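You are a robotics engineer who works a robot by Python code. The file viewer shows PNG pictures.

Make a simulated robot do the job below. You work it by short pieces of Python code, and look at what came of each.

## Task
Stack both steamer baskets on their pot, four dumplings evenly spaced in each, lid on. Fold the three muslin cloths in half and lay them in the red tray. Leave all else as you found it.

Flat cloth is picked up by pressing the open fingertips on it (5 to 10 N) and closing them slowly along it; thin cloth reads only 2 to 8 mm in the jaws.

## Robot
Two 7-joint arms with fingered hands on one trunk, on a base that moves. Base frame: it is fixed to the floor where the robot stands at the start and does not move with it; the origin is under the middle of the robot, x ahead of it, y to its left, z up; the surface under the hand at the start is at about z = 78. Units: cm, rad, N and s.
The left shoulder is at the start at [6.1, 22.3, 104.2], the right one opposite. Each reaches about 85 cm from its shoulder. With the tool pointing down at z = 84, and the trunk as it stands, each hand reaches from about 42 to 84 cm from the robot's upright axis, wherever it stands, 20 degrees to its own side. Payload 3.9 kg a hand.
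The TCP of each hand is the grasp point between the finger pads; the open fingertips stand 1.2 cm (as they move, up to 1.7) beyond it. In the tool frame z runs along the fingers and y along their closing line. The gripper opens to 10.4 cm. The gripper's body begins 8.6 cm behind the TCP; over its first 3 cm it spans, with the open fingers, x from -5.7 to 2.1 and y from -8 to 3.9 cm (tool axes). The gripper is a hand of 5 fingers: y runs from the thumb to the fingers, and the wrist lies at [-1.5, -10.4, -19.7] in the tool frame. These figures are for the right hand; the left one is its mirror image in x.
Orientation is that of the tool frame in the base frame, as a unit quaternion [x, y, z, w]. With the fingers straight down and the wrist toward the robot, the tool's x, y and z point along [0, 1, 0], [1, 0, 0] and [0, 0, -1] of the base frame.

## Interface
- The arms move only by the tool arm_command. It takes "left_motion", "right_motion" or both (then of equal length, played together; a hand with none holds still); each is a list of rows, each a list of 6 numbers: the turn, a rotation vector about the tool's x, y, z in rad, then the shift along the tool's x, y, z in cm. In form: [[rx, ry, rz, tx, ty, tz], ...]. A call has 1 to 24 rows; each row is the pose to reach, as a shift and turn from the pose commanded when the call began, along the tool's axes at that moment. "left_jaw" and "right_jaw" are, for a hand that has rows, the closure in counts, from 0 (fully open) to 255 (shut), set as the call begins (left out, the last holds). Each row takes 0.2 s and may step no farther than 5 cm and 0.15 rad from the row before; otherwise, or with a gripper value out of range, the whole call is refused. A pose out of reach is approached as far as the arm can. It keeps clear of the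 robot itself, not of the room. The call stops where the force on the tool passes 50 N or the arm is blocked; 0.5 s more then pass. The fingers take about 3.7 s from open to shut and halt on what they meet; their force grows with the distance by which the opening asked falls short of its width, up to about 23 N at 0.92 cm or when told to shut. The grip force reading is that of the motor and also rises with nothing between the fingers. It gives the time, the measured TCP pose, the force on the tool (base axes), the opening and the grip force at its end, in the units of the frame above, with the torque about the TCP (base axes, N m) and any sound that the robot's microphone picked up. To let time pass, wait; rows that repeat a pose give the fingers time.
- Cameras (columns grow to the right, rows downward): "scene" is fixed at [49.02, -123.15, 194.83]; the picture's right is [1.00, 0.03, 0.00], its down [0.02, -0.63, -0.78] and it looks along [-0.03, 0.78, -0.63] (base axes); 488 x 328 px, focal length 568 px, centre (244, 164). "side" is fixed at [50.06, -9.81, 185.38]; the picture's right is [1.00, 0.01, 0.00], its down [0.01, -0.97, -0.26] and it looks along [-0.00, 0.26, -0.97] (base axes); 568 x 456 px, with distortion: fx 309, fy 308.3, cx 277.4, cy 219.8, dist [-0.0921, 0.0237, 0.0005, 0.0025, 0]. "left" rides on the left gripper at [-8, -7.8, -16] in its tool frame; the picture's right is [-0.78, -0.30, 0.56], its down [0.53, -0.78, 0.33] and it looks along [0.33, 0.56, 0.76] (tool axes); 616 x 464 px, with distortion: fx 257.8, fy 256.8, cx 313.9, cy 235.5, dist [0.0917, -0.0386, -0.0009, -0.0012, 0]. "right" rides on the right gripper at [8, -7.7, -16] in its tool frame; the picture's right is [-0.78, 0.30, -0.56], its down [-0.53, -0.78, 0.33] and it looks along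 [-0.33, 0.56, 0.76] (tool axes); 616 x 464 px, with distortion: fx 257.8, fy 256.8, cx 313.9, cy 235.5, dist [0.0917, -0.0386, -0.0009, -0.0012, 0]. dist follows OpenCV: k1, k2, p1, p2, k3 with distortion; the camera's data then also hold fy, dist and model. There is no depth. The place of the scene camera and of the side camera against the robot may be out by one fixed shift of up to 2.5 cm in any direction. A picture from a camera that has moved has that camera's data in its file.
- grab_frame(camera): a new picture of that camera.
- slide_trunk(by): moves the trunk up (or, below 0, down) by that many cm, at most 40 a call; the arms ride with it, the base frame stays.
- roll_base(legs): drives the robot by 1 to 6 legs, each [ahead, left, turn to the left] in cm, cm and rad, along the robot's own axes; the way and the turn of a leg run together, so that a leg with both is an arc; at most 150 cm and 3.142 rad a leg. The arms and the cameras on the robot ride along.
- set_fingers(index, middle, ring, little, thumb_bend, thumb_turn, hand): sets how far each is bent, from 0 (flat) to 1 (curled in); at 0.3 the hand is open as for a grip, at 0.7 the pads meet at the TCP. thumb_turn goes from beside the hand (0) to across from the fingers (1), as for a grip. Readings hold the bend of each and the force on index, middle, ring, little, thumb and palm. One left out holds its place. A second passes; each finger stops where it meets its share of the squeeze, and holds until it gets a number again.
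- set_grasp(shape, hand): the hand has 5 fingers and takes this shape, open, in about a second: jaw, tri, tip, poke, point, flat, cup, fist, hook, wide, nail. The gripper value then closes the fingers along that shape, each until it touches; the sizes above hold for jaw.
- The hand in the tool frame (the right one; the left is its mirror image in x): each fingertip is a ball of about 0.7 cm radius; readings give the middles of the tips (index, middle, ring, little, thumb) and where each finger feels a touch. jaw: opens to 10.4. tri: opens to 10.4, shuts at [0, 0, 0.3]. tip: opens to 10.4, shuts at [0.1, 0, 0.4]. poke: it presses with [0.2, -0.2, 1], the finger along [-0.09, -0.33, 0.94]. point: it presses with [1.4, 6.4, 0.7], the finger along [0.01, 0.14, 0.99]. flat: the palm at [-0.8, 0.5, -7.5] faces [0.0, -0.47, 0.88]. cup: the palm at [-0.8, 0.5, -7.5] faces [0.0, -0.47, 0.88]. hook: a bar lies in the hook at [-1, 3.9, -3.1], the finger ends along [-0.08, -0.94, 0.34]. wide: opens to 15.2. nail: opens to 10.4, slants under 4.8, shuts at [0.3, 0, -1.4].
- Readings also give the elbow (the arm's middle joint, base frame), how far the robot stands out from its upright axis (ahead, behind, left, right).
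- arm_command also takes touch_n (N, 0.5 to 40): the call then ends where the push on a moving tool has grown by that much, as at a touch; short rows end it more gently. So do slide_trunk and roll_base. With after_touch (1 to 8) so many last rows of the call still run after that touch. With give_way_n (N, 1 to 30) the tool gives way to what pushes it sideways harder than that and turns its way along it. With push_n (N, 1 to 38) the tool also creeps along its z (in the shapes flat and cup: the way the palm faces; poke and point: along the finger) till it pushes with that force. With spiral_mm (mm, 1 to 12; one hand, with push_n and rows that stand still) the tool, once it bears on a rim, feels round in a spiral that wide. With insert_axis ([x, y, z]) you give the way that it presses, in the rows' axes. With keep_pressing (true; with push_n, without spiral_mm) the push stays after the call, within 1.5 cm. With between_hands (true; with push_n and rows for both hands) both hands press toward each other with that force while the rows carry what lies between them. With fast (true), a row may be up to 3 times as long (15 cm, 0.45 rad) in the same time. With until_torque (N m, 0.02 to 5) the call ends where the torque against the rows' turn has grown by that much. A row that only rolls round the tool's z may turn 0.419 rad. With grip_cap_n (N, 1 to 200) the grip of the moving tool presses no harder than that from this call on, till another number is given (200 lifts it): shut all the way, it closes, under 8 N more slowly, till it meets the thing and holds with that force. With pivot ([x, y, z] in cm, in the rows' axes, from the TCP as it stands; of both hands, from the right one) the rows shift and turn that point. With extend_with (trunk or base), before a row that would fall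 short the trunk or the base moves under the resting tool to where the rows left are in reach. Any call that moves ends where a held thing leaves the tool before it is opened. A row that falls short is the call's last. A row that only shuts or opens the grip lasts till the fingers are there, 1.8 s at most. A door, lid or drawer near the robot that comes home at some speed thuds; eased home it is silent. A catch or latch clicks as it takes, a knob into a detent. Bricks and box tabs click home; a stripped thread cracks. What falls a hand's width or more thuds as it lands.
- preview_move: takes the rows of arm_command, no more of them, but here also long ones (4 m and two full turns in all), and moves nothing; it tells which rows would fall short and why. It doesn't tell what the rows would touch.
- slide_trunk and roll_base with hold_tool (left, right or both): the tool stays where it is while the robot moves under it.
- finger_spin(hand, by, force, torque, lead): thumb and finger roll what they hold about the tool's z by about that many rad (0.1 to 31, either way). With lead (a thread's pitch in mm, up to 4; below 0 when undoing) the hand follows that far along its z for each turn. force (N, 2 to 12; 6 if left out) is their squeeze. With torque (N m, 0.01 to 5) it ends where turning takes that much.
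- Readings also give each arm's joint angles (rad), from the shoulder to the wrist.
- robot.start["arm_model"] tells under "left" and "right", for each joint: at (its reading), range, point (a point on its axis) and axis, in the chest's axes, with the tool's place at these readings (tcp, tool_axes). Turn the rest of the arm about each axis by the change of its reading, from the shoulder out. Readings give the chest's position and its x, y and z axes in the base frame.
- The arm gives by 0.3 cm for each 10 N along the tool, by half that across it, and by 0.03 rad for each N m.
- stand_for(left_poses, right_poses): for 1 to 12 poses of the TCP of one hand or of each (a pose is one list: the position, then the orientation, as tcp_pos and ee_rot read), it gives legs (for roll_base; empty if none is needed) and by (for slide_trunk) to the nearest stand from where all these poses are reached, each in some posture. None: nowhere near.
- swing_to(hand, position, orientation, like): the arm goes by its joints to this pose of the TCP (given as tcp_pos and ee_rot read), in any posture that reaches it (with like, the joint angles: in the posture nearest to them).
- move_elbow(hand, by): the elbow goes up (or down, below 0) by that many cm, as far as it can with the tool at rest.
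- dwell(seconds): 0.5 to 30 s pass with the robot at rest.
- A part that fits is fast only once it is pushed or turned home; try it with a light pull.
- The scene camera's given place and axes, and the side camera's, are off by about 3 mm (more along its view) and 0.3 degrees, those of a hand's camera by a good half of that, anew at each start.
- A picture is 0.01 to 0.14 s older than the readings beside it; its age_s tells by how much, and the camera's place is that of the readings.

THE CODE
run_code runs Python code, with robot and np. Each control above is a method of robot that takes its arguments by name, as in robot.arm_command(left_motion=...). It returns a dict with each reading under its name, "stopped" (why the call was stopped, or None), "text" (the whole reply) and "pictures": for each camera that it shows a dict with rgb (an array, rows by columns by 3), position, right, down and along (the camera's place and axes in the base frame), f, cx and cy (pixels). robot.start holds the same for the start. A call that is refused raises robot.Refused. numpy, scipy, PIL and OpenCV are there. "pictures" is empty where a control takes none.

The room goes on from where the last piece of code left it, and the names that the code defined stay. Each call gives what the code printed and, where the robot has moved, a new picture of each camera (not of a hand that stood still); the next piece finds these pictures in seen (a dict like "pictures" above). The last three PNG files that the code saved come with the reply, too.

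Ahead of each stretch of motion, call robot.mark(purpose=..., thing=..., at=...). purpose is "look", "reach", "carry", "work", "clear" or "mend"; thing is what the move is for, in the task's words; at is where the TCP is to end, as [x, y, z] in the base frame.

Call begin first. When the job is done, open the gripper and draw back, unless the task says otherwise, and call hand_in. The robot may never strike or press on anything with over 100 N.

Request:
begin()

```text
The code runs in /workdir/runs/start0.
clock: 0.0
left_tcp_pos: [30.3, 42.52, 101.09]
left_ee_rot: [0.707, 0.707, -0.002, 0.001]
left_contact_force: [0.0, 0.0, 0.0]
left_ft_torque: [0.0, 0.0, 0.0]
left_gripper_width: 10.36
left_grip_force: 0.1
left_shape: jaw
left_bend: [0.3, 0.3, 0.3, 0.3, 0.3, 0.97]
left_finger forces: [0.1, 0.0, 0.1, 0.0, 0.0, 0.1]
left_fingertips: [[-0.59, 5.8, 0.31], [1.12, 5.87, 0.45], [2.77, 6.03, 0.05], [4.3, 5.69, -1.92], [0.02, -5.92, 0.18]]
left_joint angles: [-0.787, 1.293, 1.798, 2.262, 1.7, -1.709, 0.424]
left_elbow: [-0.0, 54.4, 100.6]
right_tcp_pos: [43.59, -0.02, 103.35]
right_ee_rot: [0.707, 0.707, -0.002, 0.001]
right_contact_force: [0.0, 0.0, 0.0]
right_ft_torque: [0.0, 0.0, 0.0]
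right_gripper_width: 10.36
right_grip_force: 0.1
right_shape: jaw
right_bend: [0.3, 0.3, 0.3, 0.3, 0.3, 0.97]
right_finger forces: [0.0, 0.0, 0.1, 0.1, 0.1, 0.0]
right_fingertips: [[0.67, 5.78, 0.26], [-1.1, 5.9, 0.4], [-2.81, 5.91, 0.02], [-4.34, 5.67, -1.87], [-0.02, -5.96, 0.21]]
right_joint angles: [2.229, 0.349, -1.431, 1.943, -1.686, 1.705, -1.569]
right_elbow: [33.9, -31.7, 119.0]
trunk travel left (down, up): [-16.8, 22.4]
robot x, y, heading: [-0.01, -0.22, -0.002]
stands out: [51.0, 43.0, 61.0, 38.0]
chest position: [2.22, 0.19, 104.89]
chest axes: [[0.984, -0.0003, -0.1782], [0.0, 1.0, -0.0018], [0.1782, 0.0018, 0.984]]
at 0 s; pictures: scene, right, left, side
```

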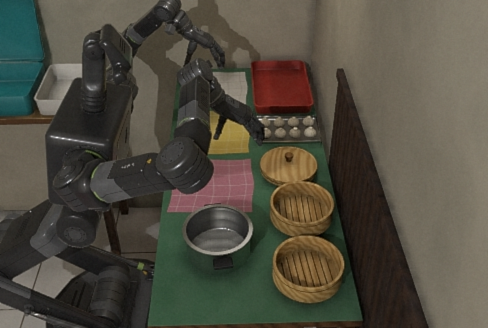

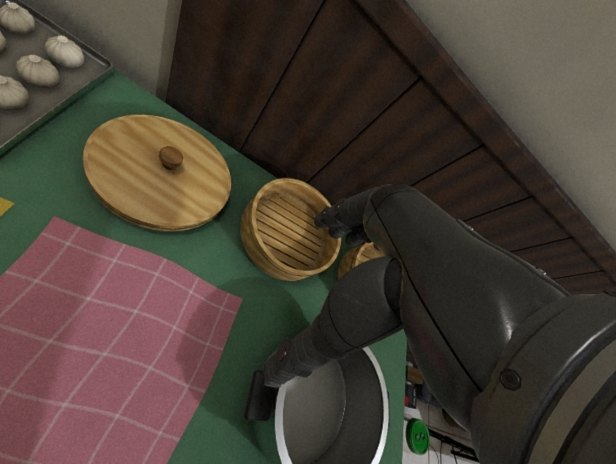

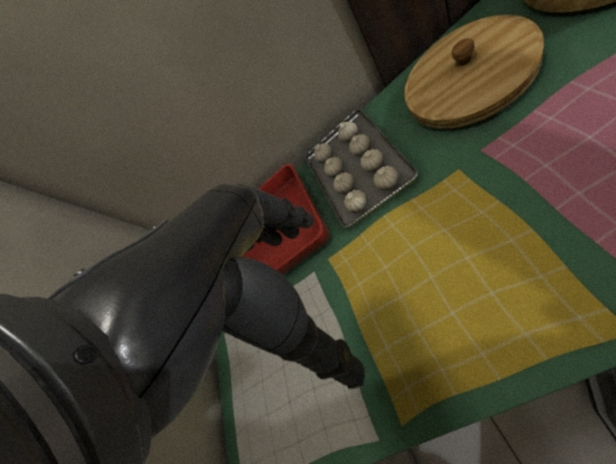

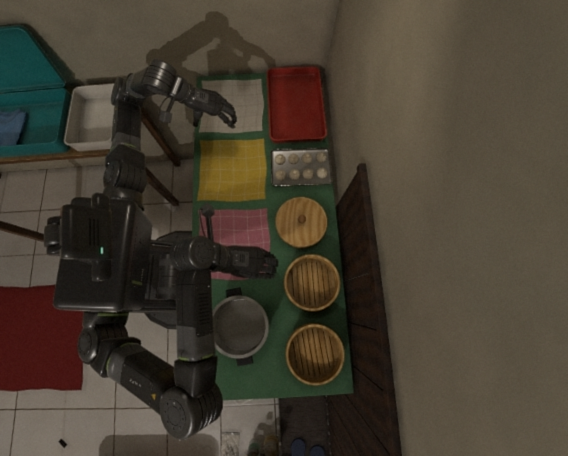

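```python
import cv2, numpy as np, json
from PIL import Image
print(robot.start.keys())
for k,v in robot.start['pictures'].items():
    print(k,{a:(b if a!='rgb' else b.shape) for a,b in v.items()})
print(robot.start['arm_model'])
def save(img,name,s=2,box=None):
    if box: img=img[box[1]:box[3],box[0]:box[2]]
    Image.fromarray(cv2.resize(img,None,fx=s,fy=s,interpolation=cv2.INTER_CUBIC)).save(name)
P=robot.start['pictures']
save(P['side']['rgb'],'a.png',3.5,(160,50,400,420))
save(P['scene']['rgb'],'b.png',4,(130,40,380,328))
print([m for m in dir(robot) if not m.startswith('_')])
```

```text
dict_keys(['stopped', 'text', 'clock', 'left_tcp_pos', 'left_ee_rot', 'left_contact_force', 'left_ft_torque', 'left_gripper_width', 'left_grip_force', 'left_shape', 'left_bend', 'left_finger forces', 'left_fingertips', 'left_joint angles', 'left_elbow', 'right_tcp_pos', 'right_ee_rot', 'right_contact_force', 'right_ft_torque', 'right_gripper_width', 'right_grip_force', 'right_shape', 'right_bend', 'right_finger forces', 'right_fingertips', 'right_joint angles', 'right_elbow', 'trunk travel left (down, up)', 'robot x, y, heading', 'stands out', 'chest position', 'chest axes', 'pictures', 'arm_model'])
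scene {'position': array([  49.02, -123.15,  194.83]), 'right': array([0.9995, 0.0325, 0.    ]), 'down': array([ 0.0205, -0.6287, -0.7774]), 'along': array([-0.0253,  0.777 , -0.629 ]), 'f': 568.3, 'cx': 244.0, 'cy': 164.0, 'age_s': 0.094, 'rgb': (328, 488, 3)}
right {'position': array([ 35.85,   8.05, 119.4 ]), 'right': array([ 0.2956, -0.7746,  0.5593]), 'down': array([-0.7776, -0.5351, -0.3301]), 'along': array([ 0.5549, -0.3373, -0.7604]), 'f': 257.8, 'cx': 313.9, 'cy': 235.5, 'fy': 256.8, 'dist': array([ 0.0917, -0.0386, -0.0009, -0.0012,  0.    ]), 'model': 'radial', 'age_s': 0.02, 'rgb': (464, 616, 3)}
left {'position': array([ 22.52,  34.45, 117.13]), 'right': array([-0.2968, -0.7775, -0.5544]), 'down': array([-0.7771,  0.5341, -0.3331]), 'along': array([ 0.5551,  0.332 , -0.7627]), 'f': 257.8, 'cx': 313.9, 'cy': 235.5, 'fy': 256.8, 'dist': array([ 0.0917, -0.0386, -0.0009, -0.0012,  0.    ]), 'model': 'radial', 'age_s': 0.018, 'rgb': (464, 616, 3)}
side {'position': array([ 50.06,  -9.81, 185.38]), 'right': array([0.9999, 0.0108, 0.    ]), 'down': array([ 0.0104, -0.9654, -0.2605]), 'along': array([-0.0028,  0.2605, -0.9655]), 'f': 309.0, 'cx': 277.4, 'cy': 219.8, 'fy': 308.3, 'dist': array([-0.0921,  0.0237,  0.0005,  0.0025,  0.    ]), 'model': 'radial', 'age_s': 0.081, 'rgb': (456, 568, 3)}
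{'left': {'at': [-0.78784, 1.29416, 1.79717, 2.26107, 1.70047, -1.70815, 0.42446], 'range': [[-1.15192, 2.96706], [-0.40143, 2.56563], [-2.56563, 2.56563], [0.03491, 2.51327], [-2.86234, 2.86234], [-2.00713, 2.00713], [-3.00197, 3.00197]], 'point': [[3.92, 15.16, 0.08], [3.92, 22.11, 0.09], [2.02, 31.57, -1.79], [-1.42, 54.17, -4.52], [3.89, 52.04, 3.53], [14.45, 43.63, 19.05], [18.48, 43.64, 15.31]], 'axis': [[0.0003, -1.0, -0.0018], [0.7058, 0.0015, -0.7084], [0.1938, -0.9623, 0.1911], [0.8407, 0.0625, -0.5378], [-0.5132, 0.4086, -0.7548], [-0.2797, -0.911, -0.3029], [-0.7335, -0.0008, 0.6797]], 'slides': [False, False, False, False, False, False, False], 'tcp': [28.21, 42.15, 1.48], 'tool_axes': [[-0.0003, 1.0, 0.0009], [0.9843, 0.0001, 0.1767], [0.1767, 0.0009, -0.9843]]}, 'right': {'at': [2.22948, 0.34976, -1.43082, 1.94185, -1.68546, 1.70536, -1.56835], 'range': [[-1.15192, 2.96706], [-0.40143, 2.56563], [-2.56563, 2.56563], [0.03491, 2.51327], [-2.86234, 2.86234], [-2.00713, 2.00713], [-3.00197, 3.00197]], 'point': [[3.93, -15.54, 0.03], [3.93, -22.49, 0.01], [11.23, -25.87, 5.66], [28.63, -31.89, 19.48], [29.19, -22.26, 21.65], [27.15, -1.89, 23.5], [31.18, -1.89, 19.76]], 'axis': [[0.0003, -1.0, -0.0018], [0.6125, 0.0016, -0.7905], [0.7427, -0.3435, 0.5748], [-0.6443, -0.1327, 0.7532], [-0.0993, 0.991, 0.0897], [-0.6796, -0.0017, -0.7336], [0.7336, -0.0004, -0.6796]], 'slides': [False, False, False, False, False, False, False], 'tcp': [40.92, -0.39, 5.93], 'tool_axes': [[0.0008, 1.0, 0.0002], [0.9842, -0.0009, 0.1769], [0.1769, 0.0001, -0.9842]]}}
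['Refused', 'start']
at 0 s; pictures: a.png, b.png
```

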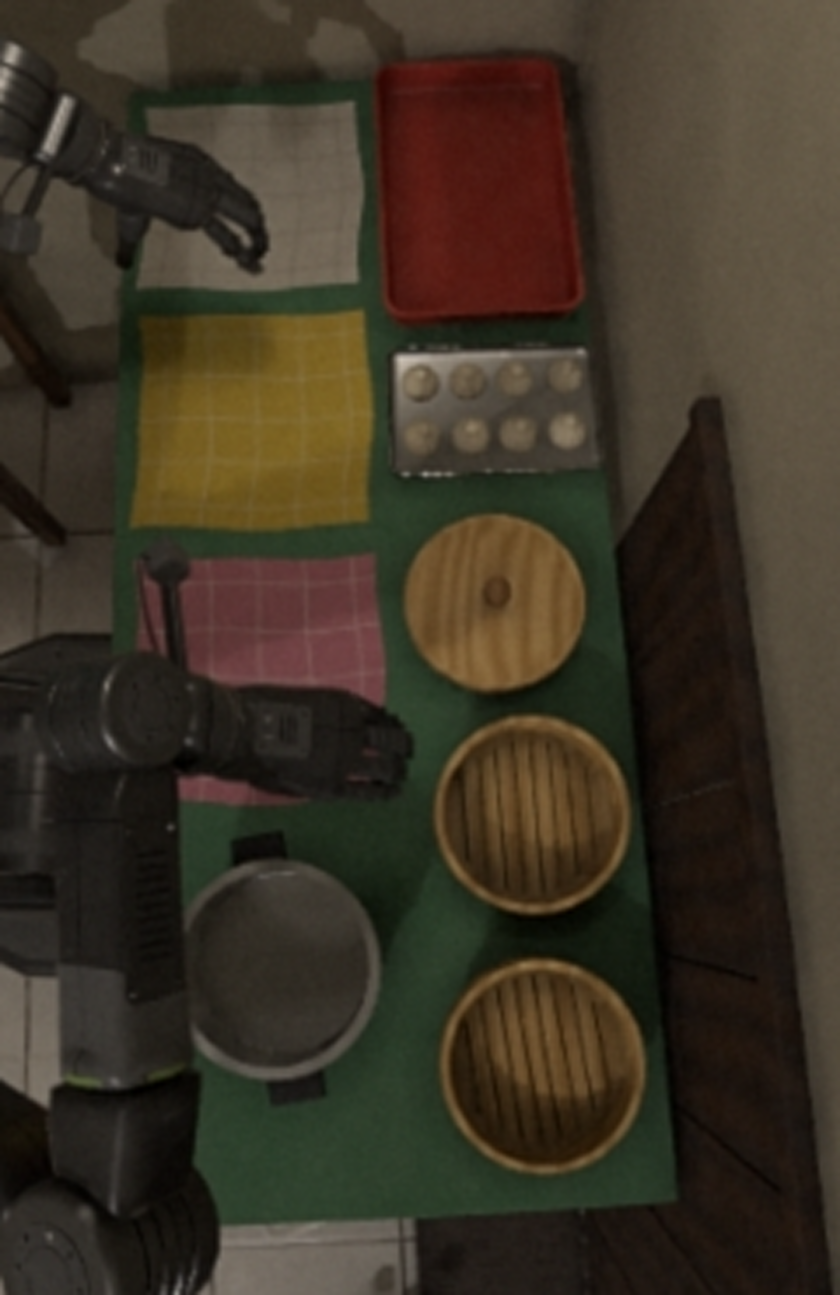

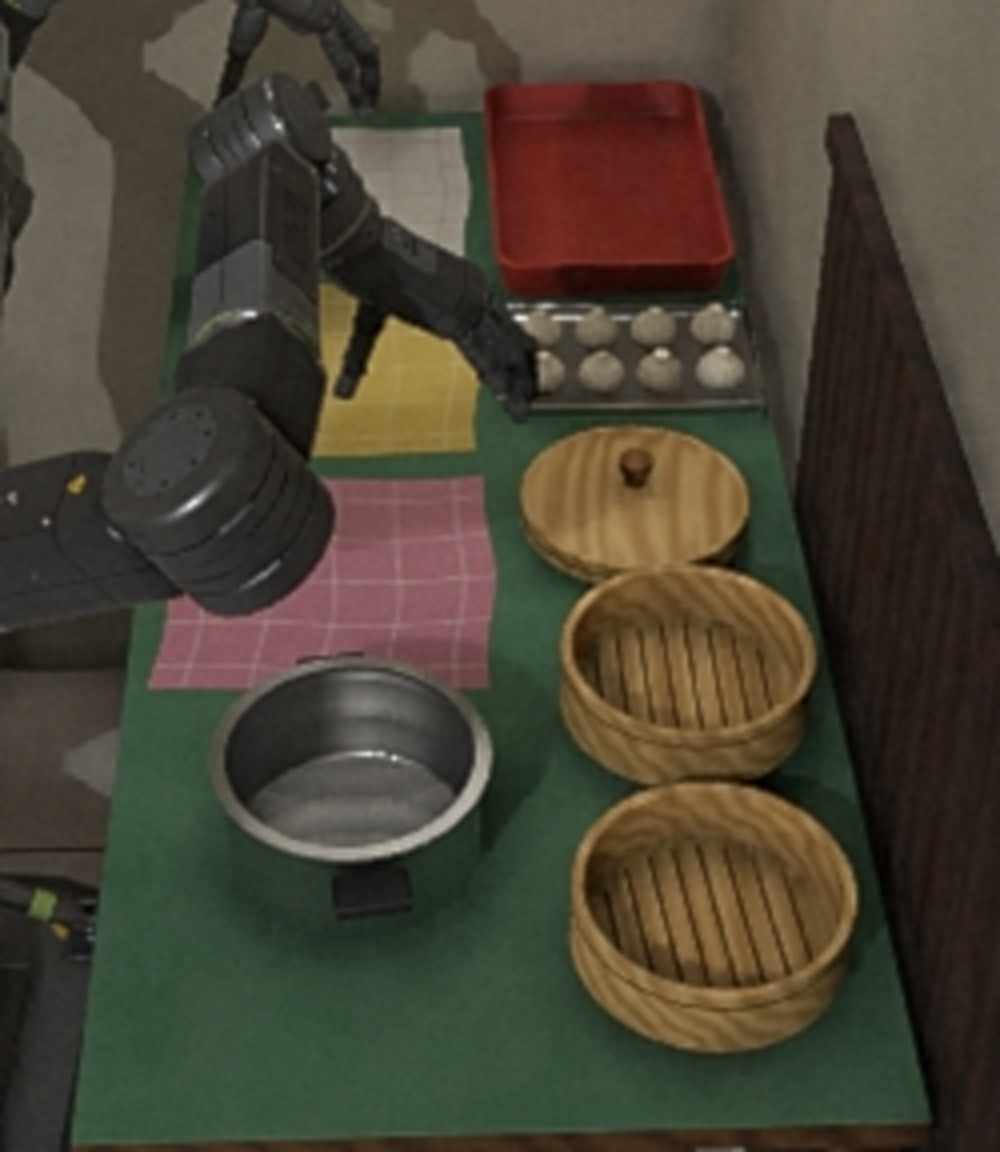

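```python
from scipy.spatial.transform import Rotation as Rot
from scipy.optimize import least_squares
def grab(cam,n=6):
    fr=[robot.grab_frame(camera=cam) for _ in range(n)]
    ps=[f['pictures'][cam] for f in fr]
    p=dict(ps[-1]); p['rgb']=np.clip(np.mean([q['rgb'].astype(float) for q in ps],0),0,255).astype(np.uint8)
    return p
def Kd(p):
    K=np.array([[p['f'],0,p['cx']],[0,p.get('fy',p['f']),p['cy']],[0,0,1.]]); d=np.array(p.get('dist',np.zeros(5)),float)
    return K,d
def Rc(p): return np.array([p['right'],p['down'],p['along']],float)
def ray(p,uv):
    K,d=Kd(p); uv=np.array(uv,float).reshape(-1,1,2)
    n=cv2.undistortPointsIter(uv,K,d,None,None,(3,100,1e-9)).reshape(-1,2)
    v=np.c_[n,np.ones(len(n))]@Rc(p)
    return v/np.linalg.norm(v,axis=1,keepdims=True)
def onz(p,uv,z):
    v=ray(p,uv); o=np.array(p['position'],float)
    return o+v*((z-o[2])/v[:,2])[:,None]
def proj(p,X):
    K,d=Kd(p); X=np.array(X,float).reshape(-1,3)
    c=(X-p['position'])@Rc(p).T
    return cv2.projectPoints(c,np.zeros(3),np.zeros(3),K,d)[0].reshape(-1,2)
def tri(obs):
    A=np.zeros((3,3));b=np.zeros(3)
    for p,uv in obs:
        v=ray(p,uv)[0]; M=np.eye(3)-np.outer(v,v); A+=M; b+=M@p['position']
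    X=np.linalg.solve(A,b)
    return X,[np.round(proj(p,X)[0]-uv,1) for p,uv in obs]
def ortho(p,z,x0,x1,y0,y1,s=10,grid=5,gain=1.0):
    # picture: right=+x, up=+y
    xs=np.arange(x0,x1,1/s); ys=np.arange(y1,y0,-1/s)
    X,Y=np.meshgrid(xs,ys); W=np.c_[X.ravel(),Y.ravel(),np.full(X.size,z)]
    c=(W-p['position'])@Rc(p).T
    K,d=Kd(p); x=c[:,0]/c[:,2]; y=c[:,1]/c[:,2]; r2=x*x+y*y
    k=1+d[0]*r2+d[1]*r2*r2
    u=K[0,0]*(x*k+2*d[2]*x*y+d[3]*(r2+2*x*x))+K[0,2]; v=K[1,1]*(y*k+d[2]*(r2+2*y*y)+2*d[3]*x*y)+K[1,2]
    bad=(c[:,2]<=0)|(r2>3.0); u[bad]=-10
    im=cv2.remap(p['rgb'],u.reshape(X.shape).astype(np.float32),v.reshape(X.shape).astype(np.float32),cv2.INTER_CUBIC)
    im=np.clip(im.astype(float)*gain,0,255).astype(np.uint8)
    if grid:
        for gx in np.arange(np.ceil(x0/grid)*grid,x1,grid):
            cv2.putText(im,'%g'%gx,(int((gx-x0)*s)-8,12),0,0.4,(255,255,255),1)
            for gy in np.arange(np.ceil(y0/grid)*grid,y1,grid):
                cv2.drawMarker(im,(int(round((gx-x0)*s)),int(round((y1-gy)*s))),(0,255,255),cv2.MARKER_CROSS,5,1)
        for gy in np.arange(np.ceil(y0/grid)*grid,y1,grid):
            cv2.putText(im,'%g'%gy,(1,int((y1-gy)*s)+4),0,0.4,(255,255,255),1)
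    return im
def sv(im,n): Image.fromarray(im).save(n)
np.set_printoptions(precision=2,suppress=True,linewidth=160)
S0={c:grab(c,8) for c in ['scene','side','left','right']}
sv(np.hstack([ortho(S0[c],78,15,85,-50,85,8,gain=1.4) for c in ['side','scene']]),'a.png')
sv(np.hstack([ortho(S0[c],78,15,85,-50,85,8,gain=1.4) for c in ['left','right']]),'b.png')
```

```text
at 0 s; pictures: a.png, b.png
```

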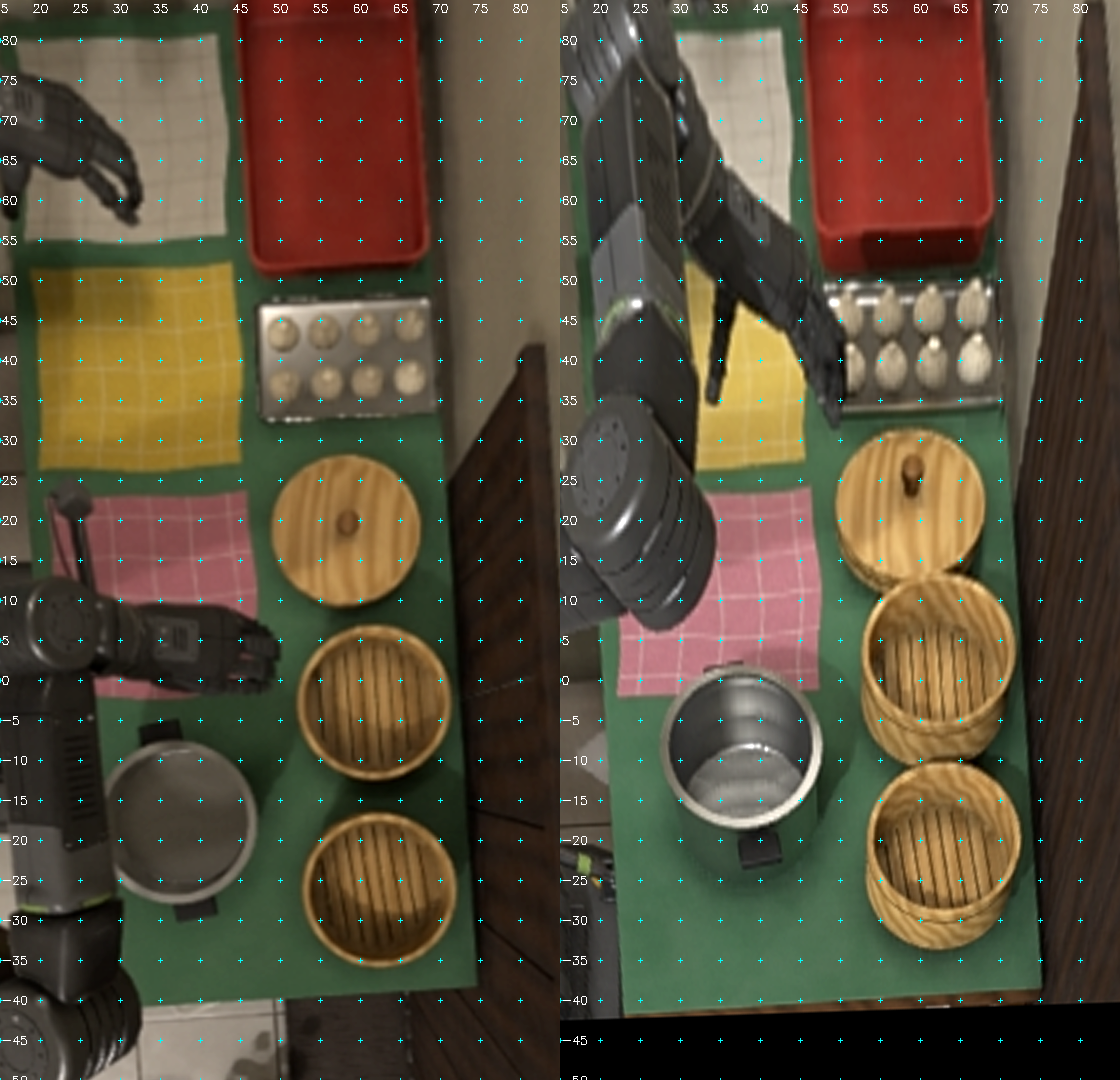

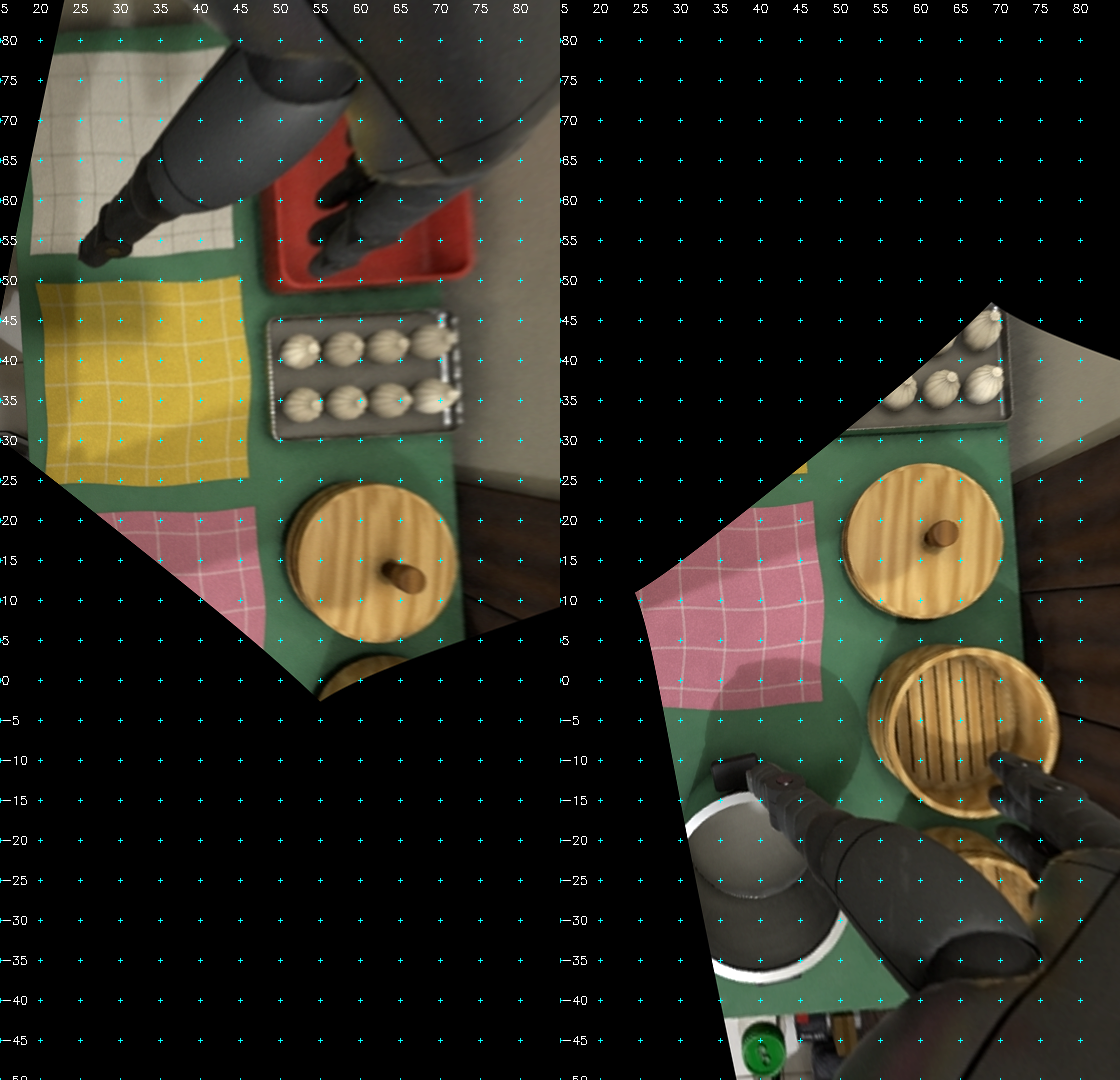

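```python
a=[ortho(S0[c],78,38,76,5,58,14,grid=2,gain=1.4) for c in ['side','scene','left','right']]
sv(np.hstack(a[:2]),'a.png'); sv(np.hstack(a[2:]),'b.png')
save(S0['right']['rgb'],'c.png',3,(0,0,420,464))
```

```text
at 0 s; pictures: a.png, b.png, c.png
```

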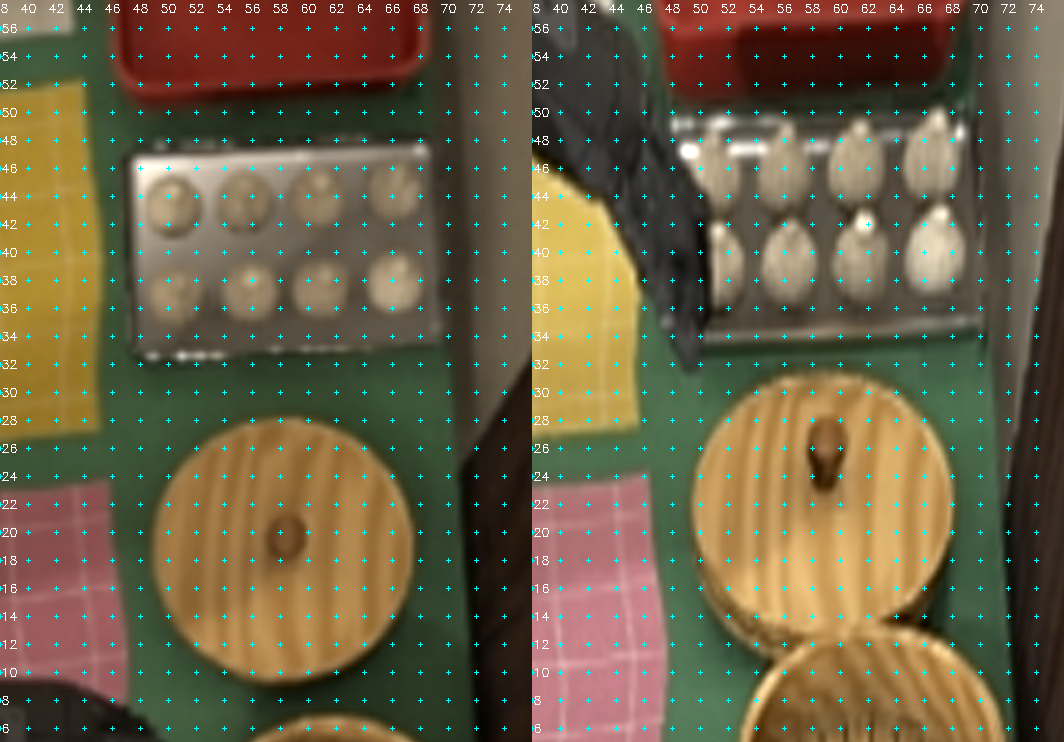

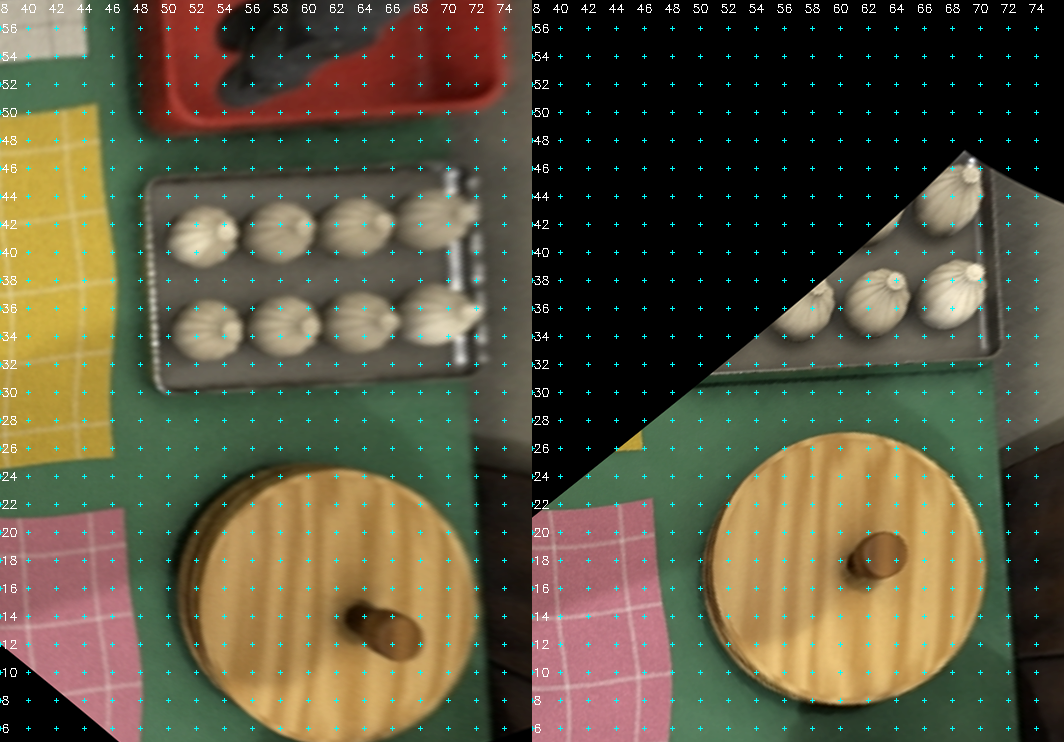

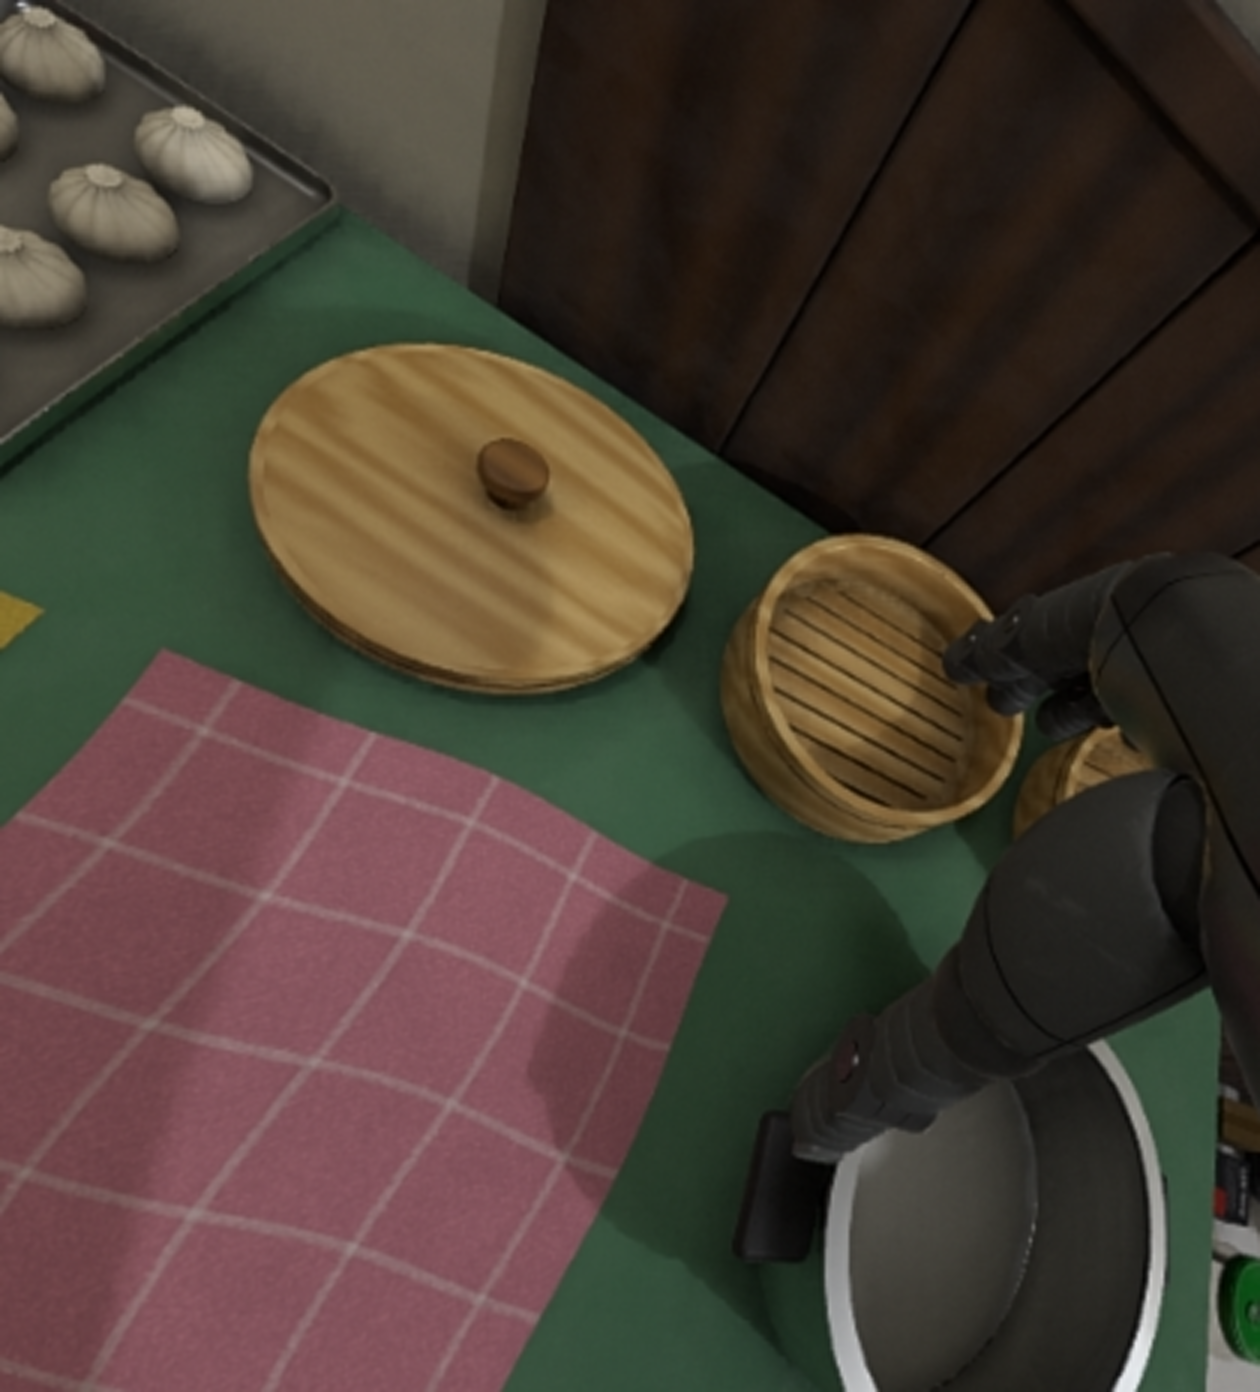

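```python
def o2p(c,px,py,x0=38,y1=58,s=14,z=78): return proj(S0[c],[x0+px/s,y1-py/s,z])[0]
obs={
'pinkNE':dict(side=(108,481),scene=(116,473),left=(123,508),right=(121,498)),
'yelSE':dict(side=(100,429),scene=(107,426),left=(113,457),right=(110,449)),
'yelNE':dict(side=(83,81),left=(97,103)),
'whSE':dict(side=(73,33),left=(87,55)),
'pg':dict(side=(88,589),scene=(98,581),left=(99,617),right=(96,609)),
'knob':dict(side=(287,536),scene=(295,437),left=(399,637),right=(352,554)),
'd4':dict(side=(400,267),scene=(408,214),left=(473,314),right=(443,271)),
'd3':dict(side=(324,275),scene=(333,219),left=(388,322),right=(363,281)),
'd8':dict(side=(402,178),scene=(405,118),left=(470,214),right=(439,174)),
}
OB={k:{c:o2p(c,*v) for c,v in d.items()} for k,d in obs.items()}
OB['pinkSE']=dict(right=np.array([728/3-.33,896/3-.33]),scene=np.array([130+488/4-.37,40+687/4-.37]))
OB['yelSW']=dict(side=o2p('side',38,468,15,85,8),left=o2p('left',47,484,15,85,8))
OB['whSW']=dict(side=o2p('side',24,241,15,85,8),left=o2p('left',30,255,15,85,8))
cams=['side','scene','left','right']; names=list(OB)
flat=['pinkNE','yelSE','yelNE','whSE','pinkSE','yelSW','whSW']
def adj(p,dp,dr):
    q=dict(p); q['position']=np.array(p['position'])+dp; R=Rot.from_rotvec(dr).as_matrix()
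    for k in ['right','down','along']: q[k]=R@np.array(p[k])
    return q
def unpack(v):
    sh=v[:3]; C={}
    for i,c in enumerate(cams):
        d=v[3+6*i:9+6*i]; C[c]=adj(S0[c],d[:3]+(sh if i<2 else 0),d[3:])
    return C,v[27],v[28:].reshape(-1,3)
def res(v):
    C,zt,X=unpack(v); r=[]
    for n,x in zip(names,X):
        for c,uv in OB[n].items(): r+=list((proj(C[c],x)[0]-uv)/0.5)
        if n in flat: r.append((x[2]-zt)/0.1)
    r+=list(v[:3]/1.5)
    for i in range(4):
        k=1 if i<2 else .55
        r+=list(v[3+6*i:6+6*i]/(0.25*k))+list(v[6+6*i:9+6*i]/(0.004*k))
    r.append((zt-78)/0.5)
    return np.array(r)
X0=np.array([tri([(S0[c],uv) for c,uv in OB[n].items()])[0] for n in names])
sol=least_squares(res,np.r_[np.zeros(27),78,X0.ravel()])
C0,zt,X=unpack(sol.x); print(sol.cost,sol.x[:3],zt); print(sol.x[3:27].reshape(4,6)*[1,1,1,57,57,57])
for n,x in zip(names,X): print(n,x,[np.round(proj(C0[c],x)[0]-uv,1) for c,uv in OB[n].items()])
CAL=sol.x.copy()
```

```text
15.433661224972663 [ 0.52 -1.01 -0.38] 78.42530004381366
[[ 0.03 -0.08 -0.03 -0.07 -0.09  0.12]
 [-0.02  0.05  0.02 -0.02  0.09  0.08]
 [ 0.05  0.13 -0.12  0.03  0.05  0.06]
 [-0.05 -0.12  0.09  0.   -0.04 -0.07]]
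pinkNE [46.48 22.12 78.48] [array([ 0.2, -0. ]), array([ 0.2, -0. ]), array([-0.5, -0.1]), array([0. , 0.6])]
yelSE [45.78 25.67 78.41] [array([-0.1,  0.4]), array([ 0. , -0.2]), array([-0.1, -0. ]), array([-0.,  0.])]
yelNE [44.6  50.56 78.43] [array([ 0.1, -0.3]), array([ 0.1, -0. ])]
whSE [43.89 53.94 78.43] [array([ 0.1, -0.3]), array([ 0.1, -0. ])]
pg [44.84 14.36 78.36] [array([-0.5,  0.3]), array([-1. ,  0.5]), array([-0.1, -0.1]), array([ 0. , -0.5])]
knob [58.66 16.6  84.83] [array([ 0.2, -0.3]), array([ 0.3, -0.2]), array([ 0.1, -0. ]), array([-0.1,  0.1])]
d4 [66.53 35.65 81.97] [array([0.1, 0.2]), array([-0.1, -0.3]), array([0.1, 0.2]), array([ 0.1, -0.1])]
d3 [61.4  35.12 81.82] [array([0.2, 0.3]), array([-0. ,  0.4]), array([-0.1, -0.2]), array([-0.2, -0. ])]
d8 [66.39 42.02 81.89] [array([-0.7, -0.4]), array([0.1, 0.3]), array([0.3, 0.3]), array([ 0.3, -0.3])]
pinkSE [47.6  -2.64 78.38] [array([0.1, 0.3]), array([ 0.5, -0.5])]
yelSW [20.91 24.8  78.45] [array([0.6, 0.2]), array([0. , 0.1])]
whSW [18.8  53.02 78.42] [array([-0.2, -0.1]), array([-0., -0.])]
at 0 s; pictures: none, as the robot has not moved
```

```python
def cal(p,c):
    if c in('side','scene'):
        i=cams.index(c); d=CAL[3+6*i:9+6*i]; return adj(p,d[:3]+CAL[:3],d[3:])
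    return p
def G(c,n=5): return cal(grab(c,n),c)
def crop(p,box,s,gain=1.4,step=10):
    im=p['rgb'][box[1]:box[3],box[0]:box[2]]
    im=cv2.resize(np.clip(im.astype(float)*gain,0,255).astype(np.uint8),None,fx=s,fy=s,interpolation=cv2.INTER_CUBIC)
    return im
def draw(im,p,X,box,s,col=(0,255,255),r=1):
    for u,v in proj(p,X):
        if abs(u)<5000 and abs(v)<5000: cv2.circle(im,(int(round((u-box[0]+.5)*s-.5)),int(round((v-box[1]+.5)*s-.5))),r,col,-1)
def circ(x,y,z,r,n=48):
    t=np.linspace(0,2*np.pi,n,endpoint=False); return np.c_[x+r*np.cos(t),y+r*np.sin(t),np.full(n,z)]
bs=(170,140,360,310); bd=(200,190,360,400)
sv(crop(C0['scene'],bs,6),'a.png'); sv(crop(C0['side'],bd,6),'b.png')
```

```text
at 0 s; pictures: a.png, b.png
```

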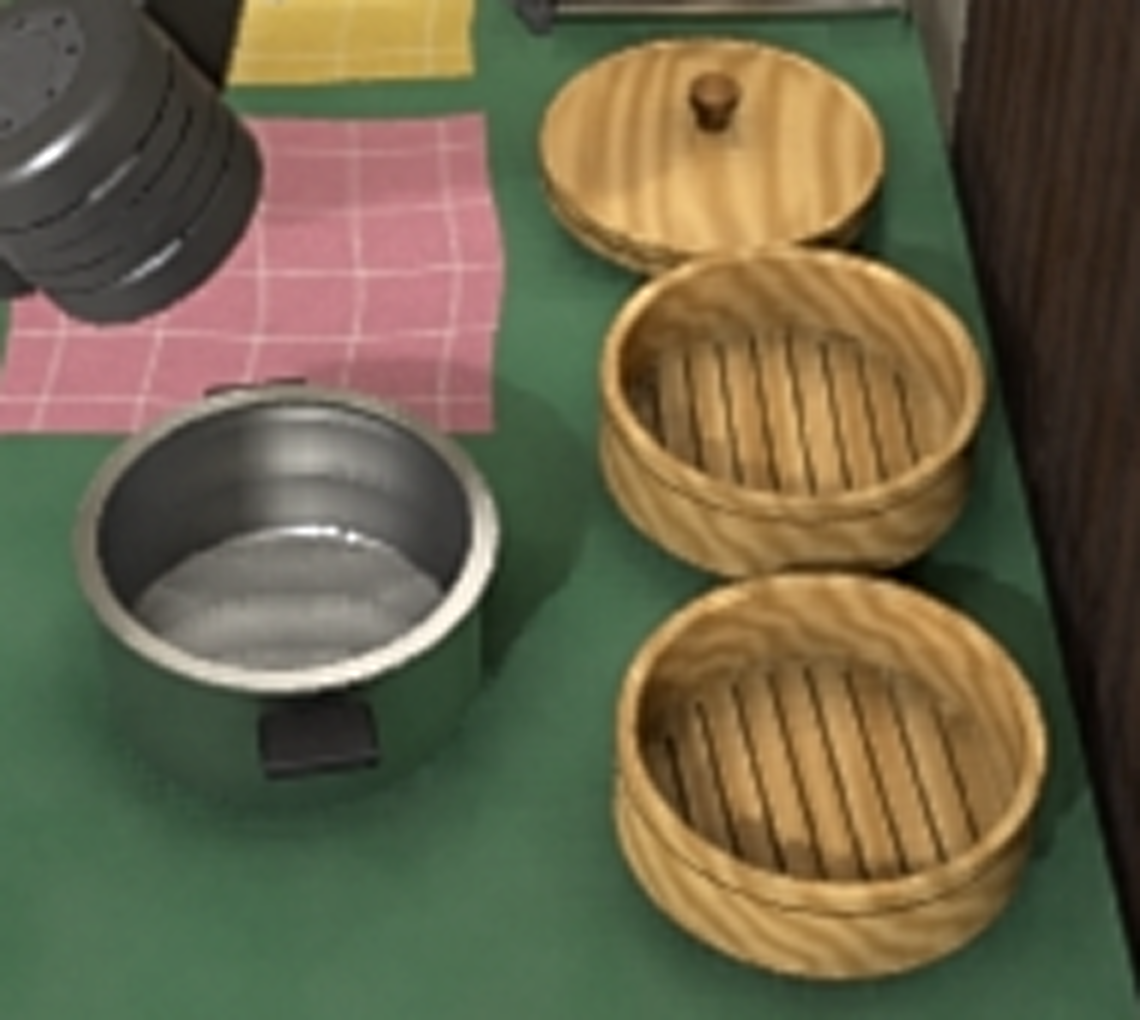

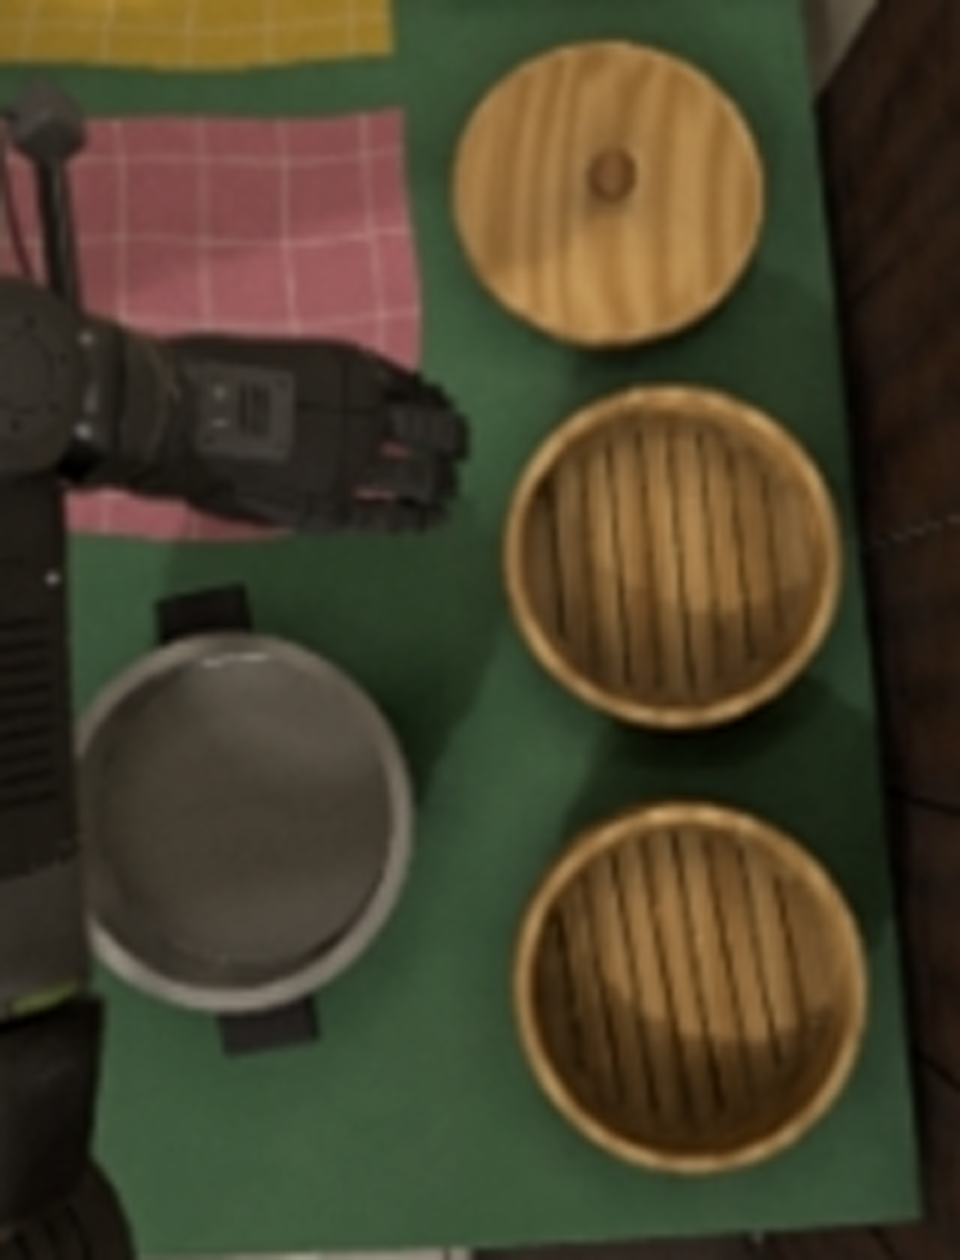

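```python
def px(pts,box,s): return (np.array(pts,float)+.5)/s-.5+box[:2]
def fitc(ol,init,zfix=None):
    def r(v):
        z=v[2] if zfix is None else zfix
        return np.concatenate([np.linalg.norm(onz(p,uv,z)[:,:2]-v[:2],axis=1)-v[3] for p,uv in ol])
    s=least_squares(r,init); v=s.x
    if zfix is not None: v[2]=zfix
    return v,np.abs(s.fun).max()
sc,sd,rt=C0['scene'],C0['side'],C0['right']
b3=(0,0,420,464)
pot=fitc([(sc,px([(75,540),(500,535),(290,387),(290,694),(150,418),(440,425),(140,651),(440,645)],bs,6)),(sd,px([(414,820),(235,631),(235,1011),(360,685),(360,952),(110,680),(110,960)],bd,6)),(rt,px([(825,1240),(1167,1230),(1130,1085),(1145,1350)],b3,3))],[38,-19,88,9]); print('pot outer',pot)
poti=fitc([(sc,px([(97,540),(474,535),(290,402),(290,673)],bs,6)),(sd,px([(393,820),(235,652),(235,990)],bd,6)),(rt,px([(849,1240),(1150,1230)],b3,3))],[38,-19,88,9]); print('pot inner',poti)
b1=fitc([(sc,px([(602,380),(986,380),(790,246),(660,277),(930,285)],bs,6)),(sd,px([(503,555),(842,555),(672,384),(672,729),(550,437),(793,437),(552,678),(793,678)],bd,6)),(rt,px([(755,640),(860,533),(1020,740),(800,552),(950,567),(990,805)],b3,3))],[61,-4,85,9]); print('b1 outer',b1)
b1i=fitc([(sc,px([(621,380),(968,380),(790,261),(790,493)],bs,6)),(sd,px([(522,555),(824,555),(672,403),(672,709)],bd,6)),(rt,px([(769,640),(860,545),(905,812)],b3,3))],[61,-4,85,9]); print('b1 inner',b1i)
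b2=fitc([(sc,px([(617,740),(1047,745),(830,572),(680,611),(980,620)],bs,6)),(sd,px([(514,985),(868,985),(690,801),(690,1173),(565,855),(815,855),(565,1117),(815,1117)],bd,6))],[61,-27,85,9]); print('b2 outer',b2)
b2i=fitc([(sc,px([(638,740),(1028,745),(830,590),(830,884)],bs,6)),(sd,px([(533,985),(850,985),(690,820),(690,1153)],bd,6))],[61,-27,85,9]); print('b2 inner',b2i)
lid=fitc([(sc,px([(540,148),(885,148),(712,38),(600,64),(825,64)],bs,6)),(sd,px([(453,193),(765,193),(609,40),(609,348),(498,85),(719,85),(498,302),(719,302)],bd,6)),(rt,px([(249,470),(420,343),(693,550),(300,370),(600,405),(520,684)],b3,3))],[58,16,81,9]); print('lid',lid)
print('b2 bottom',onz(sc,px([(830,979)],bs,6),78.3),'floor back',onz(sc,px([(830,668)],bs,6),79.5),onz(sc,px([(830,668)],bs,6),80.5))
im=crop(sc,bs,6)
for v in [pot,poti,b1,b1i,b2,b2i,lid]: draw(im,sc,circ(*v[0]),bs,6)
draw(im,sc,circ(*b2[0][:2],78.3,b2[0][3]),bs,6,(255,0,0))
draw(im,sc,circ(*b2[0][:2],79.5,b2i[0][3]),bs,6,(0,0,255))
draw(im,sc,circ(*lid[0][:2],78.3,lid[0][3]),bs,6,(255,0,0))
draw(im,sc,circ(*pot[0][:2],78.3,poti[0][3]),bs,6,(255,0,0))
sv(im,'a.png')
im=crop(rt,(60,90,360,300),4)
for v in [b1,b1i,lid]: draw(im,rt,circ(*v[0]),(60,90,360,300),4)
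draw(im,rt,circ(*b1[0][:2],78.3,b1[0][3]),(60,90,360,300),4,(255,0,0))
draw(im,rt,circ(*b1[0][:2],79.5,b1i[0][3]),(60,90,360,300),4,(0,0,255))
draw(im,rt,circ(*lid[0][:2],78.3,lid[0][3]),(60,90,360,300),4,(255,0,0))
sv(im,'b.png')
sv(crop(C0['left'],(290,0,580,240),4),'c.png')
```

```text
pot outer (array([ 38.83, -18.41,  87.02,   9.38]), np.float64(0.4056112086415684))
pot inner (array([ 38.75, -18.49,  87.04,   8.31]), np.float64(0.24041076693164776))
b1 outer (array([61.76, -4.51, 84.48,  9.1 ]), np.float64(0.20350803538672757))
b1 inner (array([61.8 , -4.44, 84.19,  8.18]), np.float64(0.2775044161529774))
b2 outer (array([ 62.43, -26.37,  84.  ,   9.12]), np.float64(0.201565074160019))
b2 inner (array([ 62.46, -26.43,  83.77,   8.22]), np.float64(0.08911442382992973))
lid (array([58.66, 16.58, 81.14,  9.12]), np.float64(0.3026303736101177))
b2 bottom [[ 62.28 -35.18  78.3 ]] floor back [[ 63.06 -18.94  79.5 ]] [[ 62.94 -19.86  80.5 ]]
at 0 s; pictures: a.png, b.png, c.png
```

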